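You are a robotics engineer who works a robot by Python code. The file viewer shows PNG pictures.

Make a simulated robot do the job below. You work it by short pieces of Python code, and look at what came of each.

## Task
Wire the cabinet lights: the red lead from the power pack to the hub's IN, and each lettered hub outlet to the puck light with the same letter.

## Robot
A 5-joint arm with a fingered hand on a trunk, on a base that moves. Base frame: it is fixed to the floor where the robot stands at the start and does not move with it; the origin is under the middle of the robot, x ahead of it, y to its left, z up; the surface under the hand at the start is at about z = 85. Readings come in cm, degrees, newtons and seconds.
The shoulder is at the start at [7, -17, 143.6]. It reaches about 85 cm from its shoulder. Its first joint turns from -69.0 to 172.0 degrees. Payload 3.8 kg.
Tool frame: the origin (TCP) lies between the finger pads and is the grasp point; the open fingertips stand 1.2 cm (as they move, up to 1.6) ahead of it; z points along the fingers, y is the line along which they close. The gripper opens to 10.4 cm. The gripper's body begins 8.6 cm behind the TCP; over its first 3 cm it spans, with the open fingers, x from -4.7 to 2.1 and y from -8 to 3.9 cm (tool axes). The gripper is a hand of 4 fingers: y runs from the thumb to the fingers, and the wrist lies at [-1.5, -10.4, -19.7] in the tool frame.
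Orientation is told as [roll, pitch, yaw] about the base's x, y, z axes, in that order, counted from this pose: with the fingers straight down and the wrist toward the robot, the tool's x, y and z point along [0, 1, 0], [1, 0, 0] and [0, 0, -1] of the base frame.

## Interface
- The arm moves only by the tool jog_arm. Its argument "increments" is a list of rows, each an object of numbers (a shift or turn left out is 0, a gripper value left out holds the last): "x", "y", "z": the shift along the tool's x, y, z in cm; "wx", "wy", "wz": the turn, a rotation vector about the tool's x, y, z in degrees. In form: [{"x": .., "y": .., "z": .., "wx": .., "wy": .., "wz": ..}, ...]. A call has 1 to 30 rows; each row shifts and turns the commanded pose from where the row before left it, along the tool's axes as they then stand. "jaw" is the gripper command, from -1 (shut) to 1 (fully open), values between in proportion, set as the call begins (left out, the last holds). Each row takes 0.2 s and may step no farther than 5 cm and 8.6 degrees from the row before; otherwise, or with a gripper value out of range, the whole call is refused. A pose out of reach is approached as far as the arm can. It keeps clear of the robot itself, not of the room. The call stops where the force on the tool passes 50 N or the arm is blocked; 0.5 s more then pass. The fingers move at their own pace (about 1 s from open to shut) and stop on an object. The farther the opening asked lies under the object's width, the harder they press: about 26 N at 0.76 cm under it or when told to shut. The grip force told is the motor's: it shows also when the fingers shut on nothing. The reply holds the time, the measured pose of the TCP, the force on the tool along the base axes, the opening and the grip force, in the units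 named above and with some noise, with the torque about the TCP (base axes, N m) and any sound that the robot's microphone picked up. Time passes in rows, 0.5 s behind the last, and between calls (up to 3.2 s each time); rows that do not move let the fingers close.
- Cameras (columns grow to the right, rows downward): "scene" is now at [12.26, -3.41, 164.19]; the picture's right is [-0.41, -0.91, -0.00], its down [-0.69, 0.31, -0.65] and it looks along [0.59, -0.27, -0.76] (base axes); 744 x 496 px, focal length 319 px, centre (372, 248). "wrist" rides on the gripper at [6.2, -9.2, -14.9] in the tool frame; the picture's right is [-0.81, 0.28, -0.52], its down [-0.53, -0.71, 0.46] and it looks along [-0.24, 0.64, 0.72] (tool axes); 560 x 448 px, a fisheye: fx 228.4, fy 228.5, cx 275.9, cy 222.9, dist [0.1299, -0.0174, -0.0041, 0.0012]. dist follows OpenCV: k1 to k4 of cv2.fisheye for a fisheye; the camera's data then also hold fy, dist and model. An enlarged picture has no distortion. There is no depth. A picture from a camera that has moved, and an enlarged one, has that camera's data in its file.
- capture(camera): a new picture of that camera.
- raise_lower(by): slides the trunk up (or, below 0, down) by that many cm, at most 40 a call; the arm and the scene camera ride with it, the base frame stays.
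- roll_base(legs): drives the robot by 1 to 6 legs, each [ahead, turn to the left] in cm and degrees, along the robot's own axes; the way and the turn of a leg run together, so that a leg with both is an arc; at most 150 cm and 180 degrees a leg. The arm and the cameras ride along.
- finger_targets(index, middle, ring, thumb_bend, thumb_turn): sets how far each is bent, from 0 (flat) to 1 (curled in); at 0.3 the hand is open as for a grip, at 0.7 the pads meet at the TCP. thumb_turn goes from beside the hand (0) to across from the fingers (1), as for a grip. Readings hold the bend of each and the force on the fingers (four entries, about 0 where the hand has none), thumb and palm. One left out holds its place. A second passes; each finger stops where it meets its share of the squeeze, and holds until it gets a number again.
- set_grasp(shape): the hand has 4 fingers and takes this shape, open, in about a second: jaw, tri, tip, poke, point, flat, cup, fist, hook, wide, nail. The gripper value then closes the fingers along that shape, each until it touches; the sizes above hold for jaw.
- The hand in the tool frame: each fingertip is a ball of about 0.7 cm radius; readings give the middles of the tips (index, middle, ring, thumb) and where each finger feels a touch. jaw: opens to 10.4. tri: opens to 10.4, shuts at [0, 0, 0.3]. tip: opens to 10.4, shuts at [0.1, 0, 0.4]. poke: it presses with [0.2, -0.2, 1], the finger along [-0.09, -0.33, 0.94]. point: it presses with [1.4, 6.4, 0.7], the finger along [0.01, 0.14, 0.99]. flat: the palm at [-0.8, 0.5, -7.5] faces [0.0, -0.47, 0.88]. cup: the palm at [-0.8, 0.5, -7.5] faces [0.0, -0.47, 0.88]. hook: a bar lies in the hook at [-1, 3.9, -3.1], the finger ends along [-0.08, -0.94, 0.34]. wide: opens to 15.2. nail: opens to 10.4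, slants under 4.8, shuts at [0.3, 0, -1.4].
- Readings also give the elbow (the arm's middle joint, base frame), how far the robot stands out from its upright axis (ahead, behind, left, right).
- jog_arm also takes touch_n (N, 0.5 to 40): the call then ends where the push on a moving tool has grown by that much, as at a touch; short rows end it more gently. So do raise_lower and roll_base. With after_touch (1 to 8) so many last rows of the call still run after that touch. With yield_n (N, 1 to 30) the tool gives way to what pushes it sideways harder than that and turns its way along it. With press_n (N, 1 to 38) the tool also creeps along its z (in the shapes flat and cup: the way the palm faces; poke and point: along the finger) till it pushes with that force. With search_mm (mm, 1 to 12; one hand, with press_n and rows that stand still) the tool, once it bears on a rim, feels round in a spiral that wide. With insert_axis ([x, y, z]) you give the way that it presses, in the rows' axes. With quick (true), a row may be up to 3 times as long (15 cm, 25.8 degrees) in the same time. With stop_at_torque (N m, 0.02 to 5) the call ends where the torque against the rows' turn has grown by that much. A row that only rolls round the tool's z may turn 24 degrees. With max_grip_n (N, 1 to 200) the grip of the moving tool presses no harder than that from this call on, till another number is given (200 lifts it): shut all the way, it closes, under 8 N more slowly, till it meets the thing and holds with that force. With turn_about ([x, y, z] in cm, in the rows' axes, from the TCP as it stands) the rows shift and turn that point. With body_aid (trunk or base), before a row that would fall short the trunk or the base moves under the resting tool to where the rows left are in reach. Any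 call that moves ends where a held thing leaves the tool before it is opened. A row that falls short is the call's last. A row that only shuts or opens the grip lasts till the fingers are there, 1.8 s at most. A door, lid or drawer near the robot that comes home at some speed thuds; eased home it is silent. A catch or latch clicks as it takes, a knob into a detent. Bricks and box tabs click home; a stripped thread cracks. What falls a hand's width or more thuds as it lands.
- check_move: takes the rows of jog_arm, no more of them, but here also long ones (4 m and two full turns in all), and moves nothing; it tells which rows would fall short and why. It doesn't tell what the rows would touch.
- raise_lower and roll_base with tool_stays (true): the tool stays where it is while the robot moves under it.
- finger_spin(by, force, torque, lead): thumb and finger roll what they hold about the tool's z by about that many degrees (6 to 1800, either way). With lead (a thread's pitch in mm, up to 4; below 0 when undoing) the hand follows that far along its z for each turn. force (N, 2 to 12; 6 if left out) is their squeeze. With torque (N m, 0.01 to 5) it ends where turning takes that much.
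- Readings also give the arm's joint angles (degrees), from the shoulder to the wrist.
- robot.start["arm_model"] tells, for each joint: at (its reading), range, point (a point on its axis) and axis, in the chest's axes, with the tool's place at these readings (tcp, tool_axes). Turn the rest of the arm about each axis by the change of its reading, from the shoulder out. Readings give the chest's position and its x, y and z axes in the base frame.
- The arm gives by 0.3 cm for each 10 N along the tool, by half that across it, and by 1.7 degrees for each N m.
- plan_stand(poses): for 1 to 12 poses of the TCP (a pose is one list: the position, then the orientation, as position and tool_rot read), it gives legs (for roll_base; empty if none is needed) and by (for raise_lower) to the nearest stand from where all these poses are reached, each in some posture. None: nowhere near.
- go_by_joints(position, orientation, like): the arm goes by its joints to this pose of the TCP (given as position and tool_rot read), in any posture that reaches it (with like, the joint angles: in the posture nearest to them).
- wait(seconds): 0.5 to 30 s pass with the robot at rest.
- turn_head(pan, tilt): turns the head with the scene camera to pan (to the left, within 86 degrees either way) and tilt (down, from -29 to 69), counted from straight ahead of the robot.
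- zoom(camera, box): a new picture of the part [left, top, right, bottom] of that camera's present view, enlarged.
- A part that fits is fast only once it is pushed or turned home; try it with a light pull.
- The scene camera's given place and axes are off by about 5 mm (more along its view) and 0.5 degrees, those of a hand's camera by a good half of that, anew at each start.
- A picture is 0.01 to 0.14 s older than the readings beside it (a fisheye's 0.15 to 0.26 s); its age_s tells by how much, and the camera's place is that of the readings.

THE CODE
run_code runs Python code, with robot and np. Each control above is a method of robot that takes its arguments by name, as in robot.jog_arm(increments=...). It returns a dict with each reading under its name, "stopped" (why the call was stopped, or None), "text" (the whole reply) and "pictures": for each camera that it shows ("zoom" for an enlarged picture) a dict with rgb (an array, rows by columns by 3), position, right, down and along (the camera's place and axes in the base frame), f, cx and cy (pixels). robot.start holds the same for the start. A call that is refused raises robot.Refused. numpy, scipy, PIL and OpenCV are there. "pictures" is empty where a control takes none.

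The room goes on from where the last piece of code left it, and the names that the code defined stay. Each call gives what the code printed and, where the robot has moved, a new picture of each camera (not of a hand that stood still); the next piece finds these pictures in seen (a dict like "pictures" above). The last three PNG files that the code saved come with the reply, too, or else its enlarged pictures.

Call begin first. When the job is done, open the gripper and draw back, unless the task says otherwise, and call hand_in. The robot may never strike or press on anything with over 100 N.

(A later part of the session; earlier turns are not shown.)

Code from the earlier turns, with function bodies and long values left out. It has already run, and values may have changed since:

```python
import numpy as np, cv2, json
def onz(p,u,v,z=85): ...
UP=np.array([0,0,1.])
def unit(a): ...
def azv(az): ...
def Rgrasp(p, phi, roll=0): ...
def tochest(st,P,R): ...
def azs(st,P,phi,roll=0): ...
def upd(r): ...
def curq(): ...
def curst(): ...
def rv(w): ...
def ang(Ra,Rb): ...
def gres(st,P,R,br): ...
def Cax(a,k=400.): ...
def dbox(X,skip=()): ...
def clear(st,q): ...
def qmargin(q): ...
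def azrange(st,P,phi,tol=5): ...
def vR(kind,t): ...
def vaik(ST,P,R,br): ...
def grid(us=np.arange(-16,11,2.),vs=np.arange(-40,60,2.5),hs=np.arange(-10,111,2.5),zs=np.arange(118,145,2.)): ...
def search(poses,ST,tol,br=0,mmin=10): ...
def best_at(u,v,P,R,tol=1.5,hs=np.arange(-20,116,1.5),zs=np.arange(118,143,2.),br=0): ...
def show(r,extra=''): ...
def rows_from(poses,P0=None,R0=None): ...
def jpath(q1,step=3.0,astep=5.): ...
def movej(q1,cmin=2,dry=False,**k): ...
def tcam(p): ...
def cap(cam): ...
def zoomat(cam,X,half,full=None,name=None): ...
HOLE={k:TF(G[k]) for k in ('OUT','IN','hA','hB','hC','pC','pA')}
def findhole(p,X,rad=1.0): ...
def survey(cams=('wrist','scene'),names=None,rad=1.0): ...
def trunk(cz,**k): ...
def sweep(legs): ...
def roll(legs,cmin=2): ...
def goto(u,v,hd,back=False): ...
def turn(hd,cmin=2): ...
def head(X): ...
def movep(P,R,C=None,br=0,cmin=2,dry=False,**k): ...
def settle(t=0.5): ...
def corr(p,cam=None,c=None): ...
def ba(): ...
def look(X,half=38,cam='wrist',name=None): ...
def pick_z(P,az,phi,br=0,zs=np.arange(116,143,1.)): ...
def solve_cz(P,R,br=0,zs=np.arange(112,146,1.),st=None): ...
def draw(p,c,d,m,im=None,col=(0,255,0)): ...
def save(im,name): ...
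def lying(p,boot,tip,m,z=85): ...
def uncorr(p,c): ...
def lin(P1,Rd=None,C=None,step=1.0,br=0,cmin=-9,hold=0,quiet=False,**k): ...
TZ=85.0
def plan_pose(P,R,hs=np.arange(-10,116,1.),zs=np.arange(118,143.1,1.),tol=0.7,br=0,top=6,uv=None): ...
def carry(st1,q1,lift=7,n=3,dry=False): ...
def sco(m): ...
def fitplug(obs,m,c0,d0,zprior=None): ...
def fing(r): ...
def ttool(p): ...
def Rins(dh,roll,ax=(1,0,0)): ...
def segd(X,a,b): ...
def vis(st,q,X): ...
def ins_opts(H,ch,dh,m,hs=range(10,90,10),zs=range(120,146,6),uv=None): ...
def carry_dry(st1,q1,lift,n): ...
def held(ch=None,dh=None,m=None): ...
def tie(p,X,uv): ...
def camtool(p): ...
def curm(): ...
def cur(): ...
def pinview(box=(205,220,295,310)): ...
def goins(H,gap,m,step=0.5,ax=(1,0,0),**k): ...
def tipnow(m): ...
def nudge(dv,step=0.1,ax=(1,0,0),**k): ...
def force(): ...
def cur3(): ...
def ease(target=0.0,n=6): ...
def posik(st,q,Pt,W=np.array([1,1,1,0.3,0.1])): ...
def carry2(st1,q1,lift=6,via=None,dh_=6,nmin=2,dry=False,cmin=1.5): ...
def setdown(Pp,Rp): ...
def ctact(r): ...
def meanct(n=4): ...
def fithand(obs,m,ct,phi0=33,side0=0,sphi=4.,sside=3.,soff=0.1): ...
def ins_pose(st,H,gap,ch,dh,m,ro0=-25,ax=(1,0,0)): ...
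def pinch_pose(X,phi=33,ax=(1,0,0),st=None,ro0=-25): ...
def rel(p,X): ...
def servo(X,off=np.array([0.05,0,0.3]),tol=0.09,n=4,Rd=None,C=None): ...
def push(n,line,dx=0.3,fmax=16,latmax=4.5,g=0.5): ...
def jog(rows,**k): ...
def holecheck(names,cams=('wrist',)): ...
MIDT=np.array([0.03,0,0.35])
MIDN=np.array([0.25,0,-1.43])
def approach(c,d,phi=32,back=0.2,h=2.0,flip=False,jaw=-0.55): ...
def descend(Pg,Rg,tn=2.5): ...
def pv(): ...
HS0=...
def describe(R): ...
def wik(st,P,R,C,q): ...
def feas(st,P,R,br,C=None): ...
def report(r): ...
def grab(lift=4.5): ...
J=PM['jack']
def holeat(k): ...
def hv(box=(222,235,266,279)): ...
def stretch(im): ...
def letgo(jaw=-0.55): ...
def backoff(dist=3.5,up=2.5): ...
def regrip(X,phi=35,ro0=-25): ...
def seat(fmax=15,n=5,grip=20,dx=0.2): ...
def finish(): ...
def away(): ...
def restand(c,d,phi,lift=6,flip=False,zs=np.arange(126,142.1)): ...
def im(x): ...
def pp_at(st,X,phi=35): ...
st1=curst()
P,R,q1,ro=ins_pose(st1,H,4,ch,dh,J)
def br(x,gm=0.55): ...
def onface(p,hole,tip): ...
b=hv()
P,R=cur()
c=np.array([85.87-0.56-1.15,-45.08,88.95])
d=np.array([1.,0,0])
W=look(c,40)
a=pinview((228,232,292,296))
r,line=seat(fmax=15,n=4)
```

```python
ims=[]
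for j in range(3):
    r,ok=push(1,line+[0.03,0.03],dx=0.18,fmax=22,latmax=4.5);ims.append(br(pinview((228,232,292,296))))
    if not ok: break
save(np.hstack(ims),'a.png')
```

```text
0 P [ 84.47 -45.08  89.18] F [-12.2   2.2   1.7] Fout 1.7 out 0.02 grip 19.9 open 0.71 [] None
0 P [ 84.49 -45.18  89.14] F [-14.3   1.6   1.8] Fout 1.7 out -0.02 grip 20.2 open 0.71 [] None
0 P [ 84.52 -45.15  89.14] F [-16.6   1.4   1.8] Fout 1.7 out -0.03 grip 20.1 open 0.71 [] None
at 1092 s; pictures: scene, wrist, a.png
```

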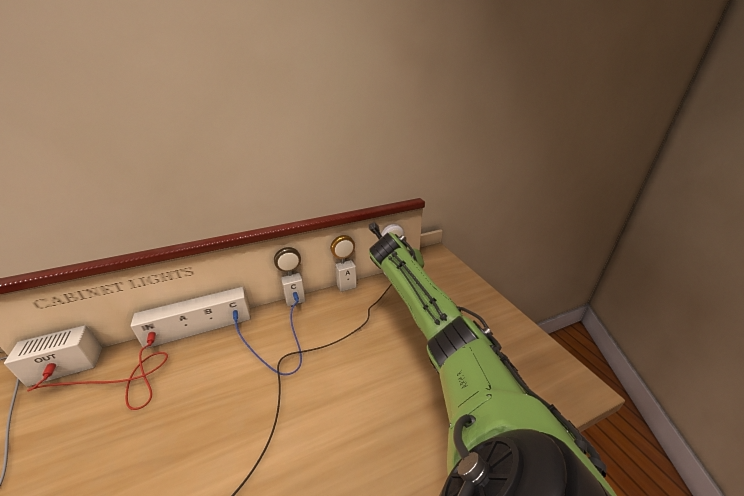

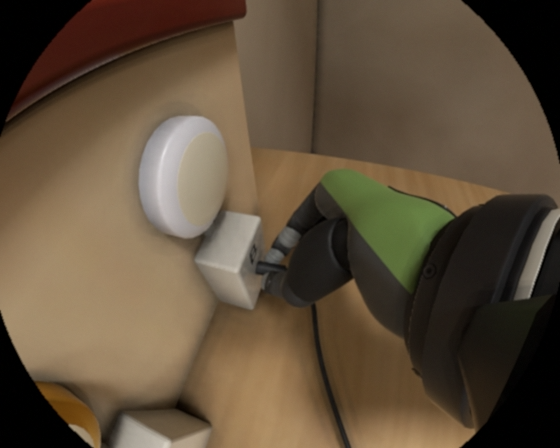

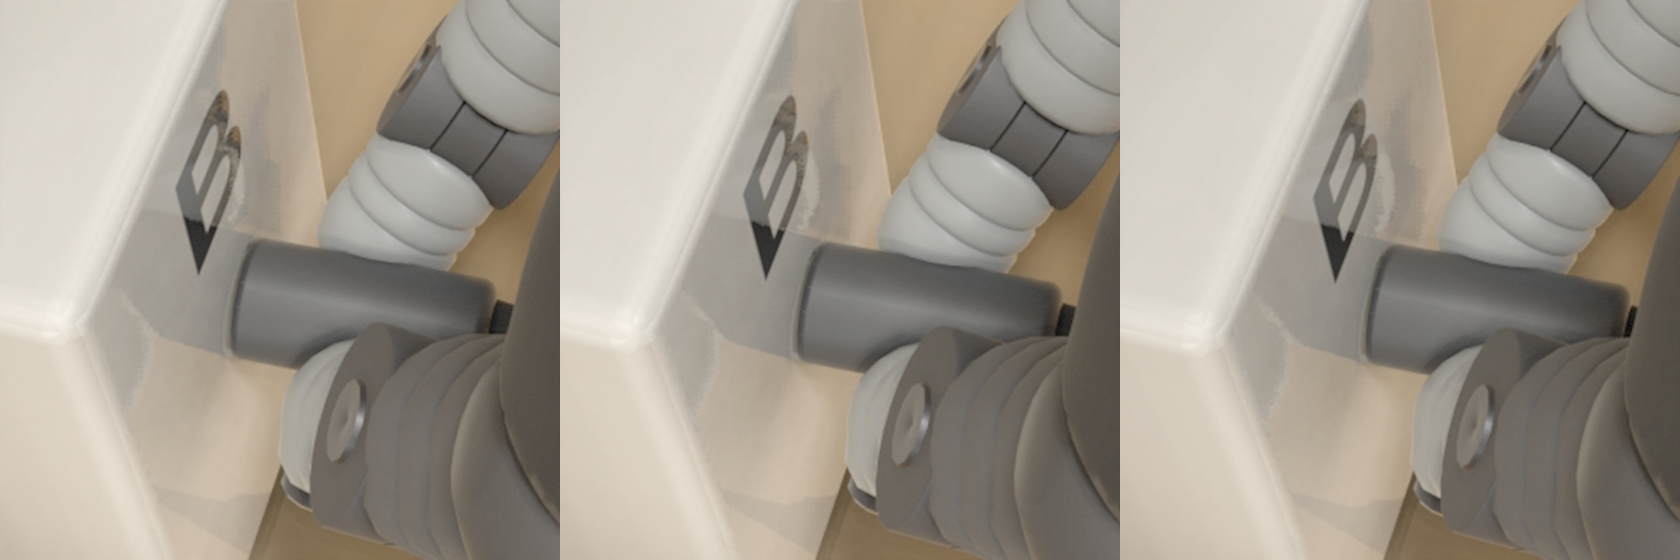

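```python
a=finish();b=pinview((215,225,295,305))
away();trunk(140);settle();head([50,15,85])
Z1=look([42,18,85.6],30,cam='scene')
save(np.hstack([br(a),br(b)]),'a.png');save(Z1['rgb'],'b.png')
```

```text
ease -0.5 [-8.2  0.4  2.2] None
ease -0.44 [0.6 1.3 1.2] None
ease -0.08 [1.7 2.  2.1] None
ease -0.04 [3.3 1.4 1.5] None
pull [3.3 1.4 1.5]
ease 0.18 [2.4 2.3 1.3] None
ease 0.14 [-1.   2.1  1.5] None
 P [ 84.41 -45.13  89.11] F [-0.4  0.5  0.1] open 2.4 grip 0.0 q [ 31.  48.  60. -72. 110.] stop: None 
dev 3.5 cl [10.5  2.8] P [ 82.85 -45.2   91.54] F [0.3 0.  0.5] open 2.4 grip 0.1 q [ 27.  50.  69. -78. 111.] stop: None 
dev 9.2 cl [13.4  6.4] P [ 76.92 -45.48  97.53] F [-0.  -0.2 -0.2] open 2.4 grip 0.2 q [ 12.  58.  90. -91. 119.] stop: None
at 1115 s; pictures: scene, wrist, a.png, b.png
```

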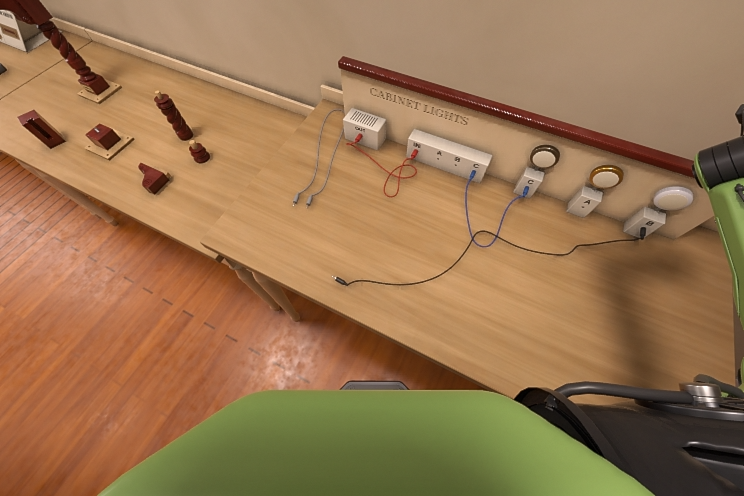

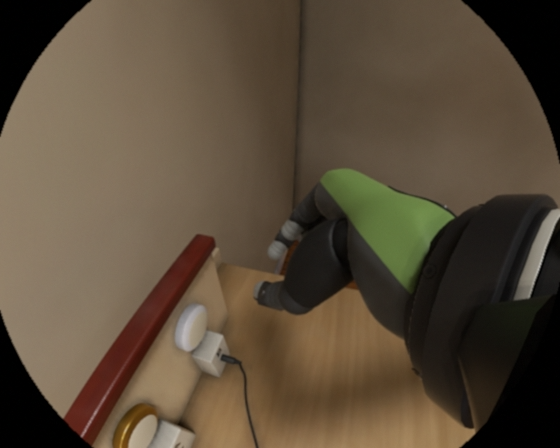

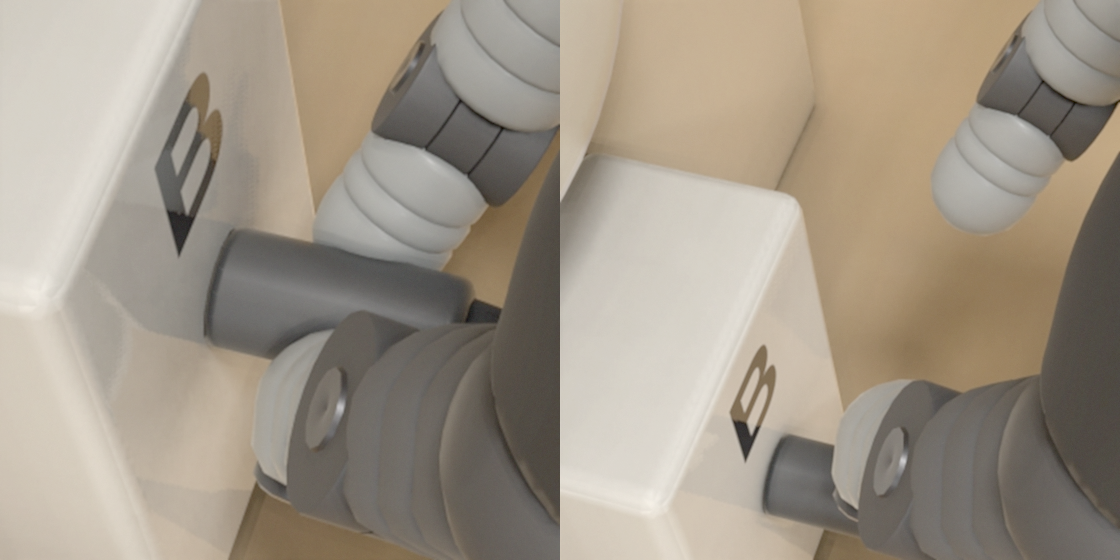

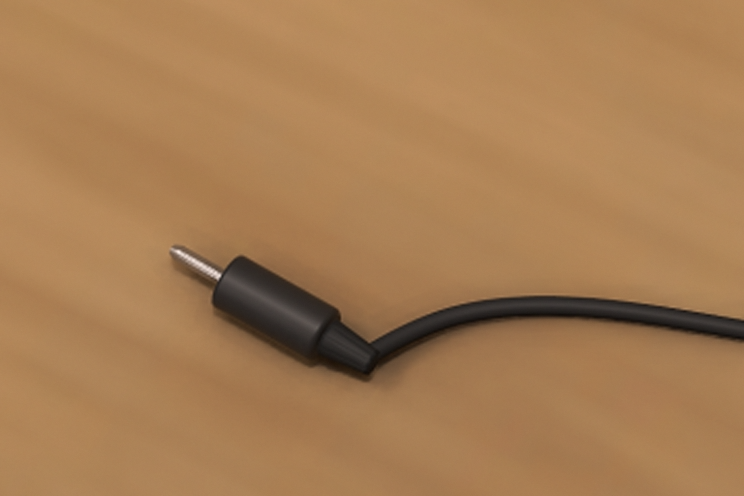

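```python
c,d=lying(Z1,(374,362),(171,248),J,TZ)
cord=[onz(Z1,*p,85.15) for p in [(400,340),(440,318),(480,307),(540,303),(620,310),(700,322)]]
sd=np.cross(d,UP)
print([(round((X-c)@d,1),round((X-c)@sd,1)) for X in cord])
r=robot.set_grasp(shape='nail');upd(r);MID=MIDN
r=jog([{}]*5,jaw=-0.55,max_grip_n=5);print(r['fingertips'])
for phi in (27,24):
    Rg=Rgrasp(d,phi);Pg=c-d*0.25-Rg@MID;Pg[2]=TZ+0.85-(Rg@MID)[2]-0.15
    print(phi,[(round((Pg+Rg@np.array(t)-c)@d,1),round((Pg+Rg@np.array(t)-c)@sd,1),round((Pg+Rg@np.array(t))[2]-85,1)) for t in r['fingertips']])
```

```text
centre [39.84 19.02 85.6 ] az 85.6 len 4.87
[(np.float64(-2.4), np.float64(0.8)), (np.float64(-2.8), np.float64(1.6)), (np.float64(-3.4), np.float64(2.2)), (np.float64(-4.4), np.float64(2.9)), (np.float64(-5.8), np.float64(3.6)), (np.float64(-7.4), np.float64(4.2))]
[[0.3, 1.93, -1.35], [-0.92, -0.43, -4.73], [-2.47, -0.67, -5.58], [0.16, -2.0, -1.52]]
27 [(np.float64(-0.2), np.float64(1.9), np.float64(0.7)), (np.float64(-2.8), np.float64(-0.4), np.float64(3.1)), (np.float64(-4.6), np.float64(-0.7), np.float64(3.2)), (np.float64(-0.4), np.float64(-2.0), np.float64(0.7))]
24 [(np.float64(-0.2), np.float64(1.9), np.float64(0.6)), (np.float64(-2.7), np.float64(-0.4), np.float64(3.2)), (np.float64(-4.4), np.float64(-0.7), np.float64(3.4)), (np.float64(-0.4), np.float64(-2.0), np.float64(0.7))]
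at 1118 s; pictures: scene, wrist
```

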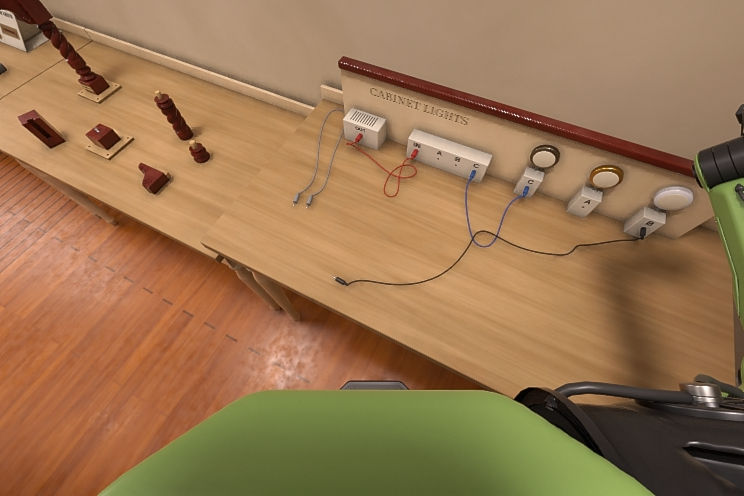

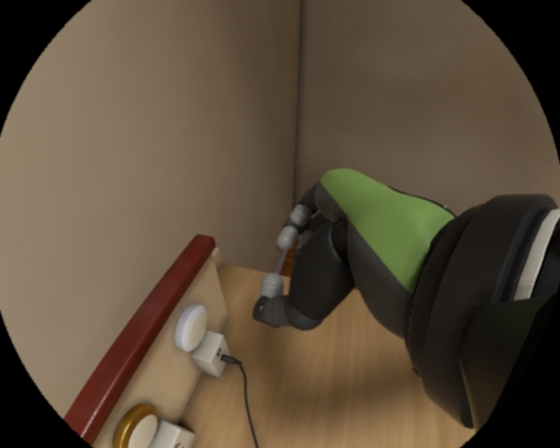

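```python
R=Rgrasp(d,26);o=plan_pose(c-R@MID+[0,0,0.25],R,zs=np.arange(126,143.1),top=5,tol=0.6)
st1,q1=o[0]
carry2(st1,q1,6,dry=True)
ins_opts(HOLE['hB'],np.array([0.4,-0.13,-1.18]),unit([np.cos(0.45),-0.03,np.sin(0.45)]),J,hs=(62,66,70,74),zs=(126,130,134))
```

```text
Traceback (most recent call last):
  File "code179", line 2, in <module>
    st1,q1=o[0]
           ~^^^
IndexError: list index out of range
at 1118 s; pictures: none, as the robot has not moved
```

```python
for phi in (22,26,30):
    print('phi',phi);R=Rgrasp(d,phi);o=plan_pose(c-R@MID+[0,0,0.25],R,zs=np.arange(112,146.1),top=4,tol=1.5)
```

```text
phi 22
phi 26
phi 30
at 1118 s; pictures: none, as the robot has not moved
```

```python
R=Rgrasp(d,26);P=c-R@MID+[0,0,0.25]
hs=np.arange(0,120,10.);zs=np.arange(116,147,6.)
for cz in zs:
    ST=np.array([[5.8,-7,h,cz] for h in hs]);q,res,mg=vaik(ST,P,R,0);print(cz,' '.join('%5.0f/%-3.0f'%(a,b) for a,b in zip(res,mg)))
for u,v in [(5.8,-7),(2,-7),(-2,-7),(5.8,-14),(5.8,-20),(0,-14),(5.8,0),(5.8,8),(-5,0)]:
    print(u,v);plan_pose(P,R,zs=np.arange(118,144.1),top=1,tol=0.7,uv=(u,v))
```

```text
116.0    -6/-99    -9/-99   -11/-99   -12/-99   -27/-47   -38/-24   -39/-4    -34/-6    -23/-10   -10/-14     6/-99    -0/-99
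122.0     3/-99     1/-99    -1/-99   -17/-47   -27/-30   -32/-15   -34/1     -32/3     -27/-1    -20/-4    -13/-5     -8/-9 
128.0    10/-99    -3/-52   -12/-40   -19/-29   -25/-18   -29/-7    -31/6     -31/13    -29/10    -26/7     -22/6     -18/3  
134.0    -5/-38   -10/-33   -14/-26   -19/-18   -23/-10   -27/-1    -29/9     -31/20    -31/21    -29/19    -27/18    -24/10 
140.0    -7/-26   -11/-22   -15/-16   -18/-10   -22/-3    -26/4     -28/12    -30/20    -31/29    -31/31    -30/24    -28/16 
146.0    -8/-17   -11/-14   -15/-9    -18/-4    -21/1     -25/8     -28/14    -30/21    -32/27    -32/33    -32/29    -30/23 
5.8 -7
2 -7
-2 -7
5.8 -14
5.8 -20
[  5.8 -20.  110.  127. ] res 0.4 m 15.0 [-40.  54. 129. -98. 157.] [12.   0.5]
0 -14
[  0. -14.  99. 126.] res -0.2 m 13.0 [-45.  61. 131. -91. 156.] [12.   0.4]
5.8 0
5.8 8
-5 0
at 1118 s; pictures: none, as the robot has not moved
```

```python
R=Rgrasp(d,26);P=c-R@MID+[0,0,0.25]
chn=np.array([0.4,-0.13,-1.18]);dhn=unit([np.cos(0.45),-0.03,np.sin(0.45)])
Ri=Rins(dhn,-3);Pi=np.array(HOLE['hB'])-[1.7,0,0]-Ri@chn
print('       v: '+' '.join('%16d'%v for v in range(-35,16,10)))
for u in (10,6,0,-6,-12,-20):
    print('%4d pick '%u+' '.join('%16s'%str(best_at(u,v,P,R,tol=1.0)).replace('.0','').replace(' ','') for v in range(-35,16,10)))
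    print('     ins  '+' '.join('%16s'%str(best_at(u,v,Pi,Ri,tol=1.5)).replace('.0','').replace(' ','') for v in range(-35,16,10)))
for phi in (-40,-30,-20,-10,0,10,40,50): 
    Rt=Rgrasp(d,phi);print(phi,best_at(5.8,-7,c-Rt@MIDT,Rt),end='; ')
```

```text
v:              -35              -25              -15               -5                5               15
  10 pick     (115,126,13)   (113.5,126,10)             None             None             None      (25,142,13)
     ins              None    (89.5,128,23)      (79,134,21)    (68.5,136,23)      (61,138,26)      (52,138,31)
   6 pick     (115,132,27)   (113.5,130,19)             None             None             None      (25,142,17)
     ins              None      (94,118,19)    (80.5,130,27)    (71.5,134,27)    (62.5,136,30)    (53.5,136,36)
   0 pick     (112,134,36)   (104.5,130,29)    (98.5,126,14)             None             None      (28,136,25)
     ins              None             None             None    (74.5,124,29)    (65.5,128,33)    (56.5,128,37)
  -6 pick     (106,134,45)    (98.5,132,39)    (95.5,130,24)      (82,124,10)             None    (35.5,140,37)
     ins              None             None             None             None             None             None
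 -12 pick     (100,134,53)      (94,134,49)    (86.5,132,39)      (70,128,26)      (49,130,28)      (43,142,47)
     ins              None             None             None             None             None             None
 -20 pick      (91,130,57)      (88,136,63)    (77.5,136,61)      (64,136,55)    (56.5,140,55)    (56.5,142,43)
     ins              None             None             None             None             None             None
-40 None; -30 None; -20 (104.5, 142.0, 5); -10 (107.5, 142.0, 13); 0 (112.0, 142.0, 23); 10 (112.0, 134.0, 10); 40 None; 50 (38.5, 142.0, 6);
at 1118 s; pictures: none, as the robot has not moved
```

```python
for uv in [(2,15),(0,14),(0,18),(3,20)]:
    print(uv,'pick',best_at(*uv,P,R,tol=1.0),'insB',best_at(*uv,Pi,Ri,tol=1.5),'insA',best_at(*uv,Pi+[0,5.5,0],Ri,tol=1.5))
    for phi,az in [(-30,195),(-20,195),(22,15),(-28,15)]:
        Rt=Rgrasp(azv(az),phi);print('    gray',phi,az,best_at(*uv,np.array([57,40,85.6])-Rt@MIDT,Rt))
o=plan_pose(P,R,zs=np.arange(126,142.1),top=4,tol=0.6,uv=(1,15))
print(curst(),curq())
```

```text
(2, 15) pick (26.5, 142.0, 22) insB (55.0, 132.0, 38) insA (59.5, 132.0, 37)
    gray -30 195 (85.0, 142.0, 29)
    gray -20 195 (91.0, 142.0, 21)
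    gray 22 15 (86.5, 142.0, 11)
    gray -28 15 None
(0, 14) pick (25.0, 142.0, 20) insB (56.5, 128.0, 37) insA (61.0, 128.0, 35)
    gray -30 195 (86.5, 142.0, 30)
    gray -20 195 (92.5, 142.0, 22)
    gray 22 15 (85.0, 140.0, 13)
    gray -28 15 None
(0, 18) pick (31.0, 140.0, 33) insB (53.5, 128.0, 37) insA (58.0, 128.0, 36)
    gray -30 195 (82.0, 142.0, 29)
    gray -20 195 (88.0, 142.0, 21)
    gray 22 15 (83.5, 142.0, 13)
    gray -28 15 None
(3, 20) pick (29.5, 140.0, 32) insB (50.5, 132.0, 39) insA (56.5, 134.0, 38)
    gray -30 195 (79.0, 142.0, 28)
    gray -20 195 (85.0, 142.0, 20)
    gray 22 15 (83.5, 142.0, 10)
    gray -28 15 None
[  1.  15.  26. 142.] res -0.5 m 22.0 [-25.  -1. 103. -35.  38.] [12.   0.5]
[  1.  15.  26. 141.] res -0.5 m 22.0 [-25.  -1. 106. -37.  38.] [12.   0.5]
[  1.  15.  26. 140.] res -0.5 m 22.0 [-25.  -1. 108. -39.  38.] [12.   0.5]
[  1.  15.  26. 139.] res -0.5 m 22.0 [-26.  -1. 110. -40.  38.] [12.   0.5]
[  5.81  -6.97  25.98 139.92] [ 12.3  57.6  89.6 -91.1 119. ]
at 1118 s; pictures: none, as the robot has not moved
```

```python
o=plan_pose(P,R,zs=np.arange(126,140.1),top=3,tol=0.6,uv=(2,19));st1,q1=o[0]
held()
r=trunk(147)
print([l for l in r['text'].split('\n') if 'stand' in l.lower()])
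r=movej(q1);head([10,40,0])
```

```text
[  2.  19.  29. 140.] res -0.3 m 31.0 [-32.   8. 111. -35.  49.] [12.   0.5]
[  2.  19.  29. 139.] res -0.3 m 31.0 [-32.   8. 113. -37.  49.] [12.   0.5]
[  2.  19.  28. 139.] res 0.3 m 30.0 [-32.   7. 113. -37.  48.] [12.   0.5]
['stands out: [51.2, 27.2, 30.9, 70.0]']
movej n 28 clear [18.63  7.3 ] zmin 91.3 end [43.52 -8.52 91.56]
 P [43.57 -8.33 91.53] F [ 0.8 -0.1  0.3] open 2.33 grip 0.0 q [-32.   8. 111. -35.  49.] stop: None
at 1127 s; pictures: scene, wrist
```

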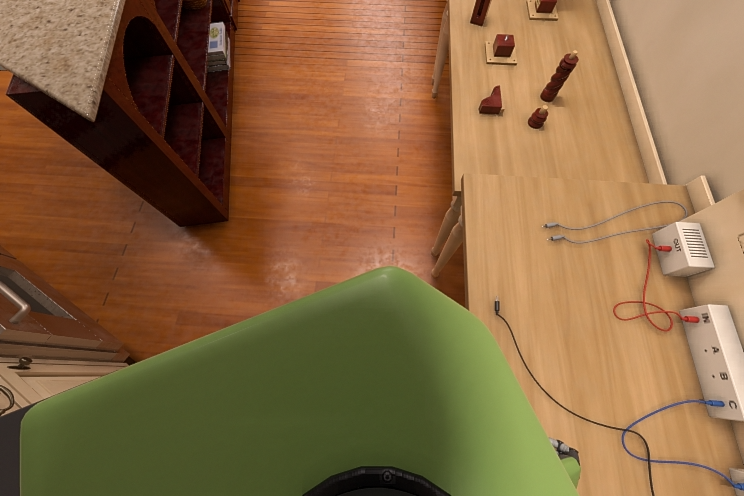

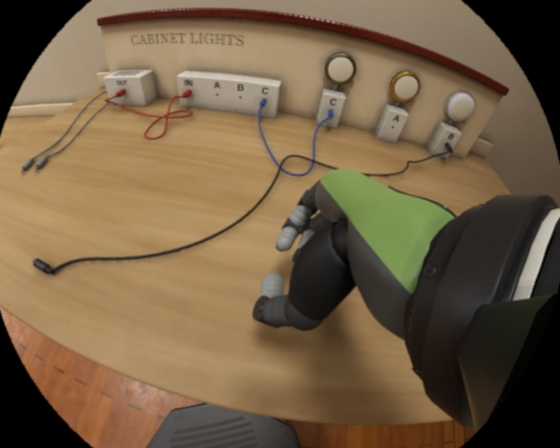

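```python
trunk(148.4)
r=goto(2,19,29);show(r)
head(c)
Z1=look(c,24,cam='scene');W=look(c,45)
save(draw(Z1,c,d,J),'a.png');save(draw(W,c,d,J),'b.png')
```

```text
sweep clear [19.97  8.89] to [  2.    19.    29.   148.37]
now [  1.68  19.01  30.09 148.45] None
 P [39.57 20.34 93.04] F [1.1 0.1 0.2] open 2.33 grip 0.1 q [-32.   8. 111. -36.  49.] stop: None
at 1138 s; pictures: scene, wrist, a.png, b.png
```

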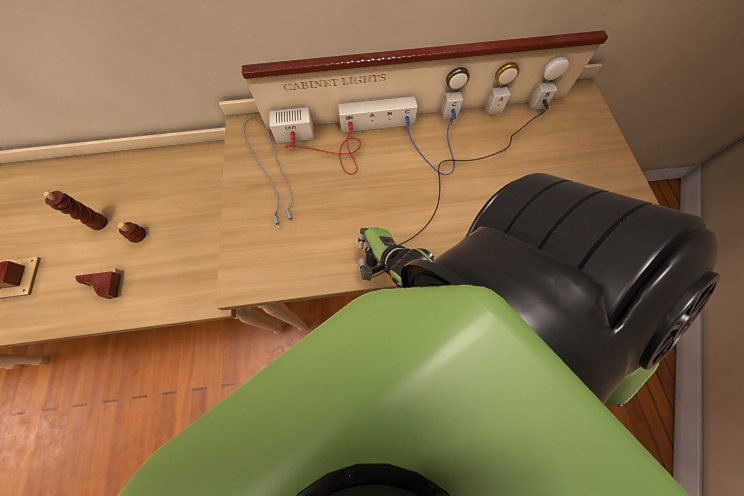

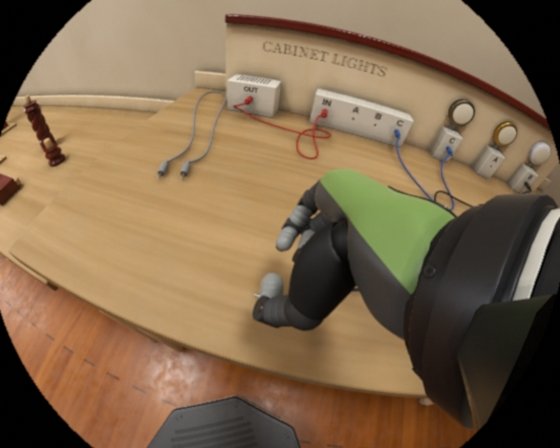

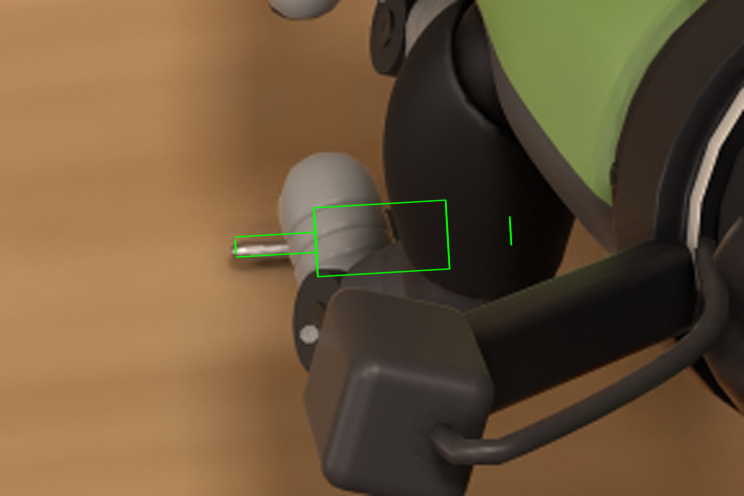

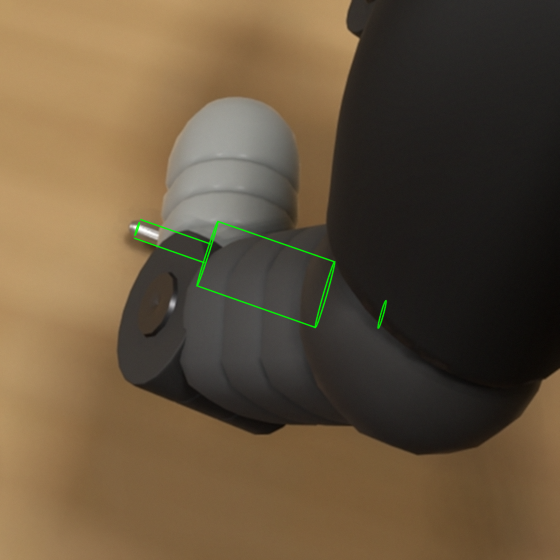

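```python
c=c+0.08*d-0.04*sd
Rg=Rgrasp(d,27);Pg=c-d*0.35-Rg@MID;Pg[2]=TZ+0.85-(Rg@MID)[2]
print(solve_cz(Pg,Rg,zs=np.arange(112,146.6,1.)))
for z in range(128,146,2): print(z,np.round(gres(np.r_[curst()[:3],z],Pg,Rg,0)[1],2),end='; ')
```

```text
[(133.5159495181644, array([-34.97,  13.33, 124.69, -45.42,  55.85]))]
128 0.63; 130 0.32; 132 0.11; 134 -0.03; 136 -0.12; 138 -0.16; 140 -0.19; 142 -0.19; 144 -0.17;
at 1138 s; pictures: none, as the robot has not moved
```

```python
Pg,Rg=approach(c,d,phi=27,back=0.35)
r=descend(Pg,Rg,3)
a=pv();save(br(a,0.7),'a.png')
```

```text
cz [(133.5, array([-35.,  13., 125., -45.,  56.]))]
movej n 4 clear [20.39  9.02] zmin 93.0 end [39.83 19.15 99.4 ]
 P [39.86 19.17 99.32] F [-0.3 -0.3  0.3] open 2.33 grip 0.1 q [-35.  13. 125. -46.  55.] stop: None 
dev 0.6 cl [13.6  2.3] P [39.64 19.17 86.4 ] F [ 1.  -0.   0.1] open 2.33 grip 0.1 q [-35.  13. 124. -45.  56.] stop: None 
dev 0.8 cl [13.6  2.3] P [40.   19.28 86.41] F [-0.5 -0.1  0.4] open 2.33 grip 0.0 q [-34.  13. 124. -46.  55.] stop: None 
 P [40.11 19.14 85.01] F [ 0.9  0.  -0.3] open 2.33 grip 0.1 q [-35.  13. 125. -46.  55.] stop: None 
dev 0.2 cl [11.3 -0.1] P [39.96 19.12 84.5 ] F [ 1.  -0.3  1. ] open 2.28 grip 0.0 q [-35.  13. 123. -44.  55.] stop: stopped in row 12: the force on the tool changed by as much as was asked; the commanded pose now lies on the row's line, as far along as the tool got 
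   tips [0.3, 1.93, -1.35] [0.24, -1.96, -1.56] ff [0.4, 0.0, 0.0, 0.1, 0.3, 0.1] touch [[-0.31, 1.96, -0.8], None, None, None]
target [39.82 19.18 84.46] at [39.91 19.12 84.42]
at 1148 s; pictures: scene, wrist, a.png
```

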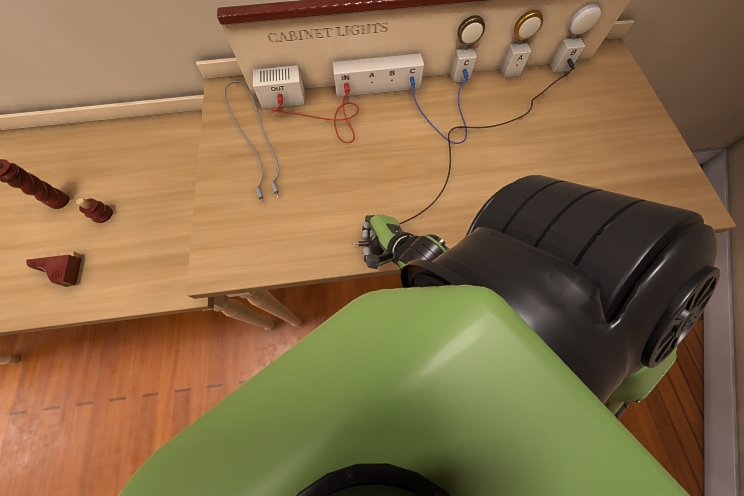

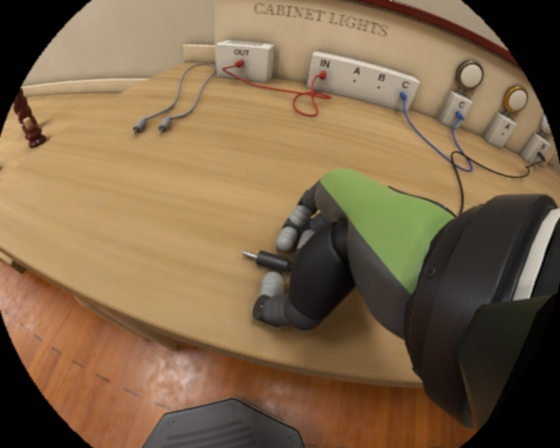

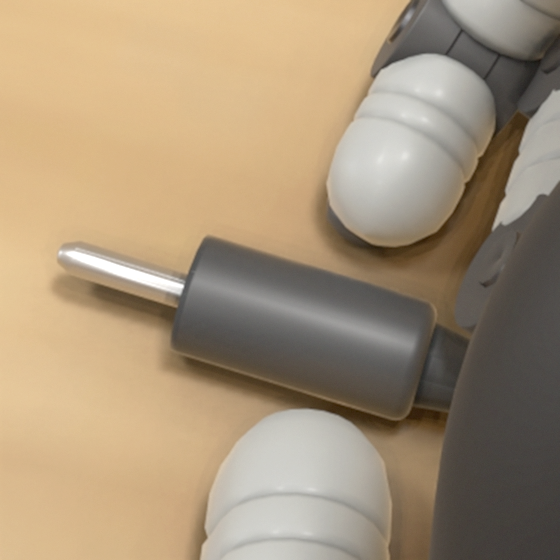

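```python
A=grab()
save(br(A,0.7),'b.png')
print(curst(),cur3()[0])
```

```text
P [39.99 19.16 84.48] F [-0.   0.   2.7] open 0.51 grip 5.2 q [-35.  13. 123. -44.  55.] stop: None 
   tips [0.49, 0.8, -1.31] [0.28, -1.28, -1.54] ff [7.3, 0.0, 0.0, 0.0, 6.2, 0.0] touch [[0.23, 0.44, -1.19], None, None, [0.29, -0.79, -1.34]]
 P [40.02 19.07 88.85] F [-0.1 -0.1 -0.6] open 0.56 grip 3.2 q [-35.  13. 123. -44.  55.] stop: None 
   tips [0.42, 0.92, -1.28] [0.28, -1.28, -1.54] ff [4.0, 0.1, 0.0, 0.1, 3.9, 0.1] touch [[0.32, 0.39, -1.16], None, None, [0.15, -0.79, -1.29]]
[  1.77  19.02  30.16 138.72] [39.94 19.03 88.79]
at 1153 s; pictures: scene, wrist, a.png, b.png
```

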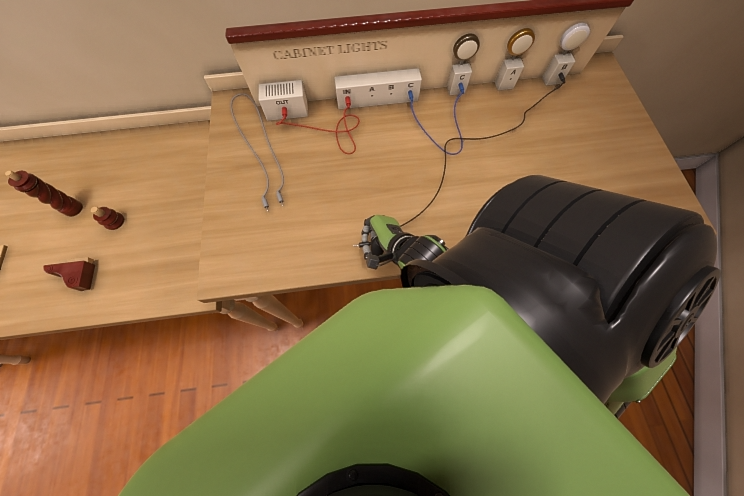

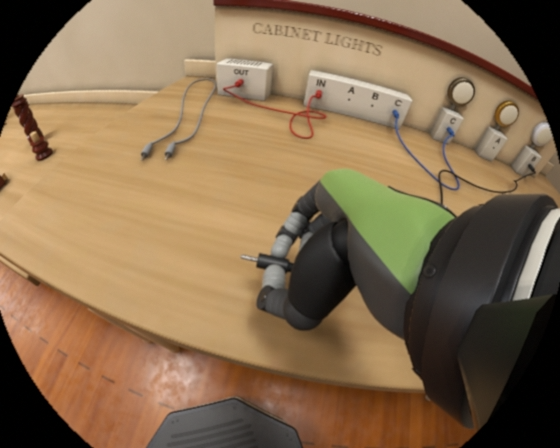

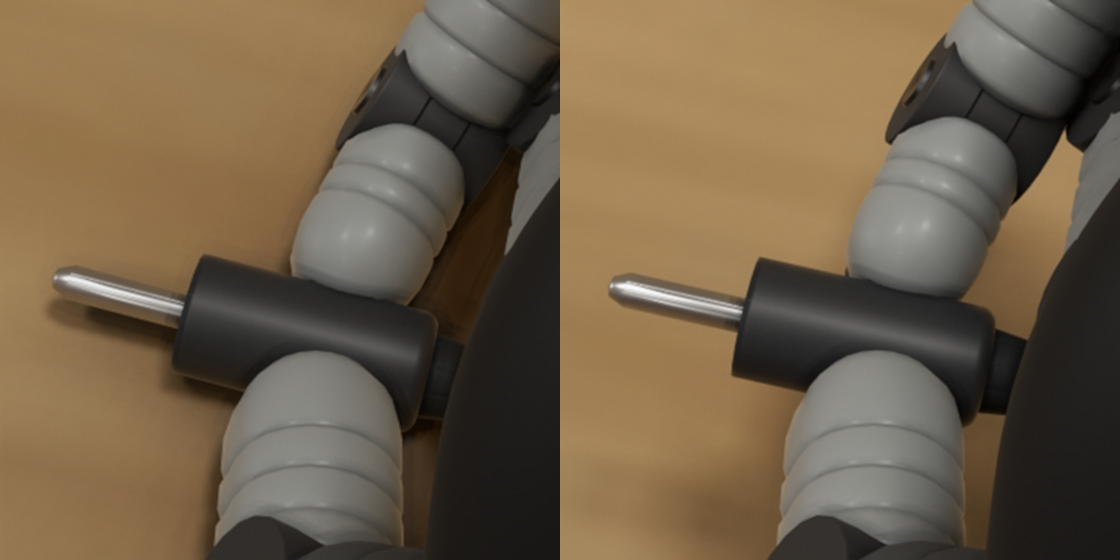

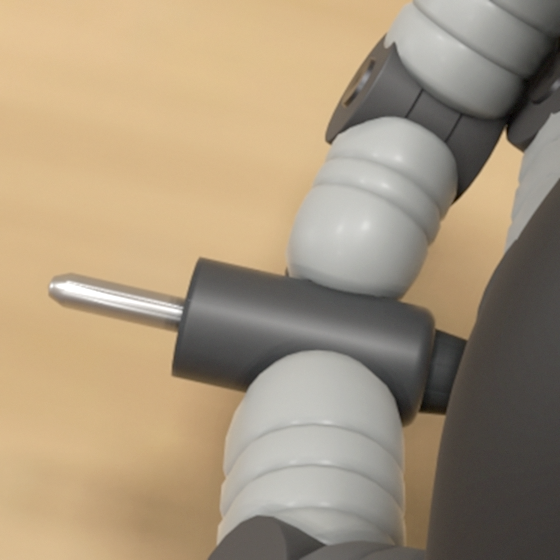

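```python
ch,dh=fithand([(A,dict(tip=(50,288),front=(186,317),back=(421,366)))],J,np.array([0.25,-0.19,-1.22]),phi0=26,side0=-3,sphi=1.5,sside=4)
held(ch,dh,J)
for hd in (46,50,54,58):
  for cz in (126,129,132):
    s=curst();s[2]=hd;s[3]=cz
    try:
        P,R,q,ro=ins_pose(s,HOLE['hB'],-0.9,ch,dh,J);r0=ins_pose(s,HOLE['hB'],0.35,ch,dh,J)[3];s2=s.copy();s2[3]+=2.5
        print(hd,cz,round(r0,1),round(ro,1),q.round(0),round(qmargin(q)),np.round(clear(s,q),1),pp_at(s2,HOLE['hB']-np.array([1.6,0,0])))
    except Exception as e: print(hd,cz,'none')
```

```text
in hand c [ 0.55 -0.15 -1.12] phi 26.3 side -5.6 chi 0.36 pinch s -0.31 out -0.04
46 126 -6.6 -8.5 [ 34.  45.  49. -85. 125.] 30 [ 9.1 -0.3] [(-7.5, array([ 22.,  46.,  60., -79., 133.]), 36)]
46 129 -8.1 -10.0 [ 34.  44.  43. -79. 126.] 36 [ 9.1 -0.3] [(-9.5, array([ 22.,  45.,  55., -73., 135.]), 37)]
46 132 -10.0 -12.1 [ 36.  42.  35. -72. 127.] 33 [ 9.1 -0.3] [(-11.7, array([ 23.,  43.,  48., -66., 135.]), 37)]
50 126 -1.5 -3.4 [ 29.  49.  49. -86. 128.] 29 [ 9.1 -0.3] [(-2.4, array([ 17.,  50.,  60., -80., 136.]), 35)]
50 129 -3.2 -5.3 [ 30.  47.  43. -80. 129.] 35 [ 9.1 -0.3] [(-4.8, array([ 17.,  48.,  55., -74., 137.]), 35)]
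50 132 -5.4 -7.7 [ 32.  45.  36. -73. 129.] 34 [ 9.1 -0.3] [(-7.4, array([ 19.,  46.,  49., -68., 138.]), 34)]
54 126 4.0 1.9 [ 24.  52.  49. -87. 130.] 28 [ 9.1 -0.3] [(2.9, array([ 12.,  53.,  60., -81., 139.]), 33)]
54 129 1.8 -0.4 [ 25.  50.  43. -81. 131.] 34 [ 9.1 -0.3] [(0.2, array([ 13.,  51.,  55., -76., 140.]), 32)]
54 132 -0.7 -3.1 [ 28.  48.  35. -74. 131.] 33 [ 9.1 -0.3] [(-2.8, array([ 14.,  49.,  49., -69., 141.]), 31)]
58 126 9.7 7.4 [ 19.  55.  48. -87. 132.] 28 [ 9.2 -0.3] [(8.5, array([  7.,  56.,  59., -83., 142.]), 30)]
58 129 7.1 4.7 [ 21.  53.  42. -81. 133.] 34 [ 9.1 -0.3] [(5.3, array([  8.,  53.,  54., -77., 143.]), 29)]
58 132 4.1 1.5 [ 24.  51.  34. -74. 134.] 32 [ 9.1 -0.3] [(1.9, array([ 10.,  51.,  47., -70., 144.]), 28)]
at 1153 s; pictures: none, as the robot has not moved
```

```python
def nbr(P,R,k):
    a=np.array(HOLE[k]);out=[]
    for c_,rr in HS0:
        X=P+R@np.array(c_);Y=a.copy();Y[0]=np.clip(X[0],a[0]-3.4,a[0]);out.append(np.linalg.norm(X-Y)-rr-0.6)
    return round(min(out),2),int(np.argmin(out))
st1=curst();st1[2]=52;st1[3]=128
P,R,q,ro=ins_pose(st1,HOLE['hB'],-0.9,ch,dh,J);print(ro,nbr(P,R,'hC'))
P,R,q1,ro=ins_pose(st1,HOLE['hB'],4,ch,dh,J);print(P,ro,q1.round(0))
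via=[[52,16,92],[68,7,92]]
carry2(st1,q1,2.5,via=via,dry=True,nmin=5)
```

```text
-2.127491461339584 (np.float64(1.25), 6)
[78.74  5.11 87.72] 4.78783603866276 [ 14.  50.  64. -95. 136.]
1 [ 35. 137.] [40. 22. 89.] [48. 15. 91.] [-31.  34. 125. -55.  71.] [16.   4.7]
2 [ 39. 135.] [48. 19. 91.] [55. 12. 92.] [-28.  49. 123. -68.  87.] [18.6  6.4]
3 [ 43. 134.] [56. 16. 92.] [63.  8. 92.] [-24.  56. 115. -82. 103.] [18.9  6.9]
4 [ 48. 132.] [63. 12. 92.] [70.  4. 92.] [-11.  54.  97. -95. 119.] [16.8  6.8]
5 [ 52. 130.] [71.  9. 92.] [79.  5. 90.] [ 14.  50.  64. -95. 136.] [14.   3.4]
worst [13.99  3.38]
at 1153 s; pictures: none, as the robot has not moved
```

```python
r=carry2(st1,q1,2.5,via=via,nmin=5);fing(r)
r=trunk(st1[3],touch_n=3);show(r);settle()
head(HOLE['hB'])
H=holeat('hB');A=pv()
save(np.hstack([br(A,0.7),draw(ttool(A),ch,dh,J,im=br(A,0.7),col=(255,0,0))]),'a.png');print(tipnow(J))
```

```text
worst [13.99  3.38]
None P [78.84  5.18 90.18] F [-0.3  0.1 -0.1] open 0.57 grip 3.2 q [ 14.  50.  64. -94. 136.] stop: None 
[  1.77  18.96  52.09 130.6 ]
   tips [0.42, 0.92, -1.28] [0.28, -1.28, -1.54] ff [3.6, 0.0, 0.1, 0.0, 3.6, 0.0] touch [[0.35, 0.44, -1.19], None, None, [0.22, -0.75, -1.35]]
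 P [78.82  5.21 87.58] F [-0.5 -0.2  0.3] open 0.57 grip 2.9 q [ 14.  50.  64. -95. 135.] stop: None 
hole [85.26  5.44 88.95] (np.float64(0.0690430274513837), np.float64(0.07847263260397615))
[81.4   5.57 88.89]
at 1177 s; pictures: scene, wrist, a.png
```

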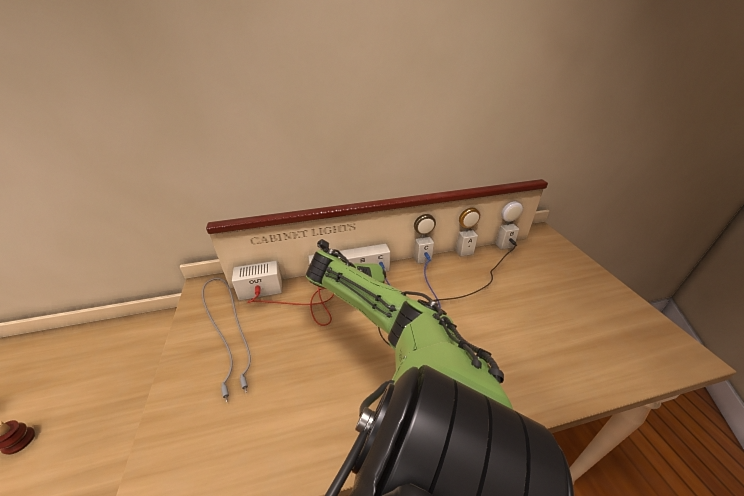

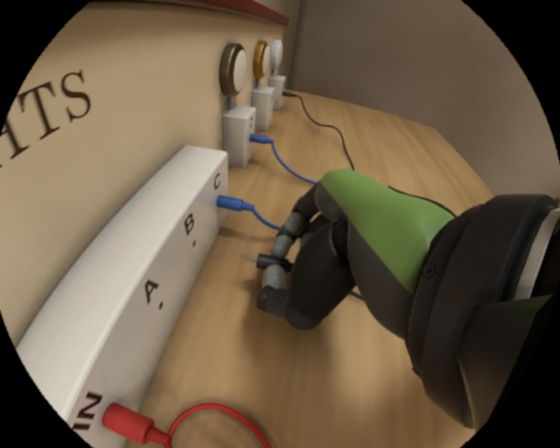

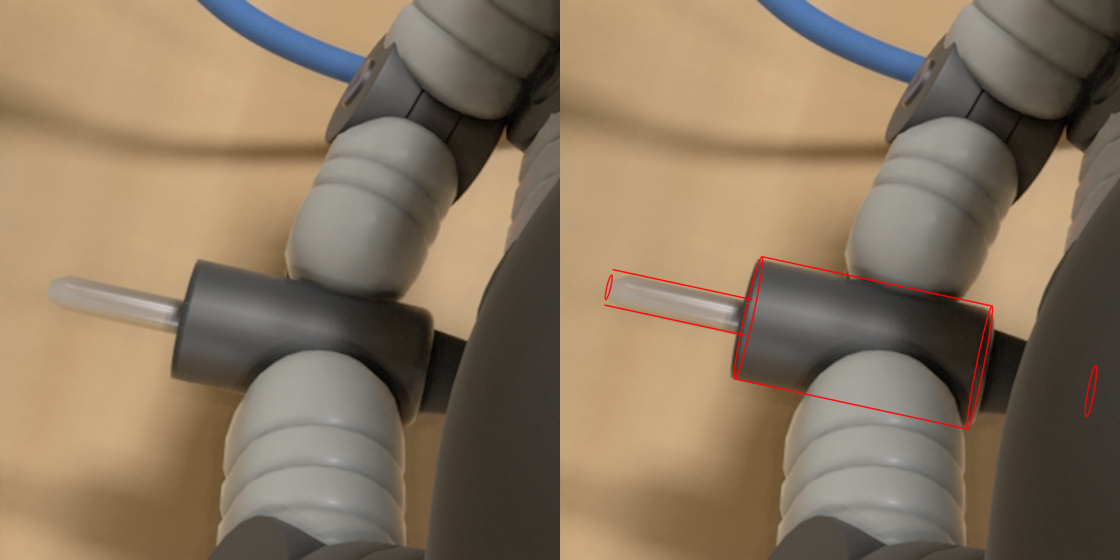

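```python
ch,dh=fithand([(A,dict(tip=(49,290),front=(184,319),back=(419,366)))],J,np.array([0.25,-0.19,-1.2]),phi0=26.3,side0=-4,sphi=1.5,sside=4)
held()
r=goins(H,1.5,J,step=0.5,touch_n=3,hold=1)
a=hv()
r=goins(H,0.4,J,step=0.3,touch_n=2.5,hold=2)
b=hv()
save(np.hstack([br(a,0.7),br(b,0.7)]),'a.png')
```

```text
in hand c [ 0.56 -0.15 -1.09] phi 26.6 side -5.8 chi 0.35 pinch s -0.32 out -0.04
dev 0.2 cl [11.6  3. ] P [81.16  5.09 87.68] F [-0.1 -0.6 -0.5] open 0.57 grip 2.9 q [ 19.  50.  56. -90. 133.] stop: None 
   tip [83.79  5.26 88.85] dir [1.0, 0.001, 0.003] roll 1.8
dev 0.2 cl [10.5  2.1] P [82.33  5.51 87.79] F [ 0.2 -0.1 -0.8] open 0.57 grip 3.1 q [ 23.  50.  52. -87. 132.] stop: None 
   tip [84.93  5.59 89.02] dir [1.0, -0.002, 0.001] roll 0.3
at 1180 s; pictures: scene, wrist, a.png
```

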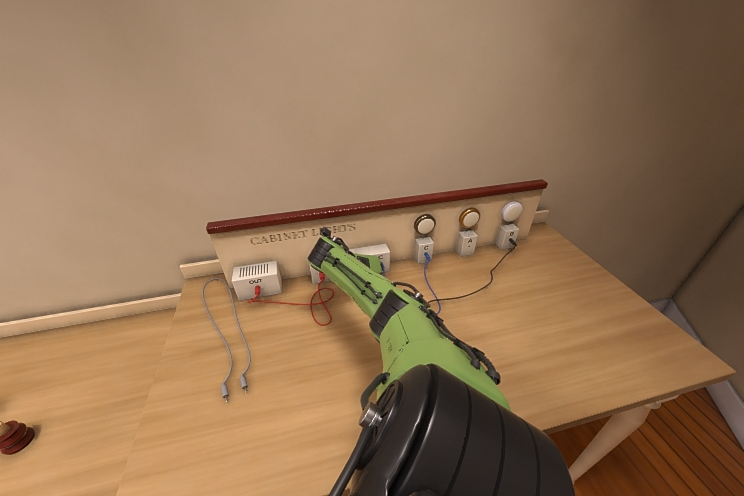

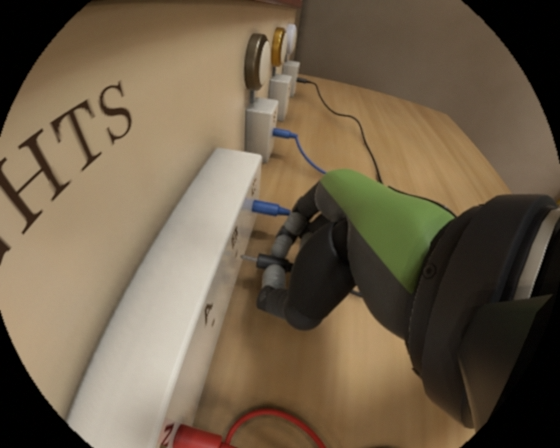

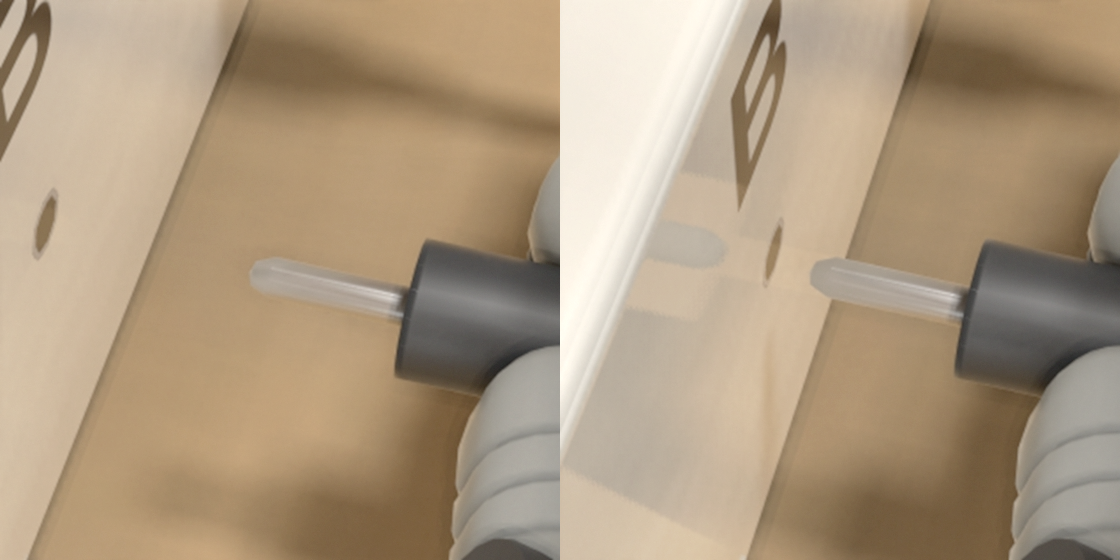

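```python
print(onface(b,(214,253),(208.5,262.5)))
crop=b['rgb'][200:320,150:270];crop=cv2.resize(stretch(crop),(840,840),interpolation=cv2.INTER_CUBIC);save(crop,'a.png')
```

```text
(array([85.29,  5.42, 88.95]), array([0.  , 0.15, 0.09]))
at 1180 s; pictures: a.png
```

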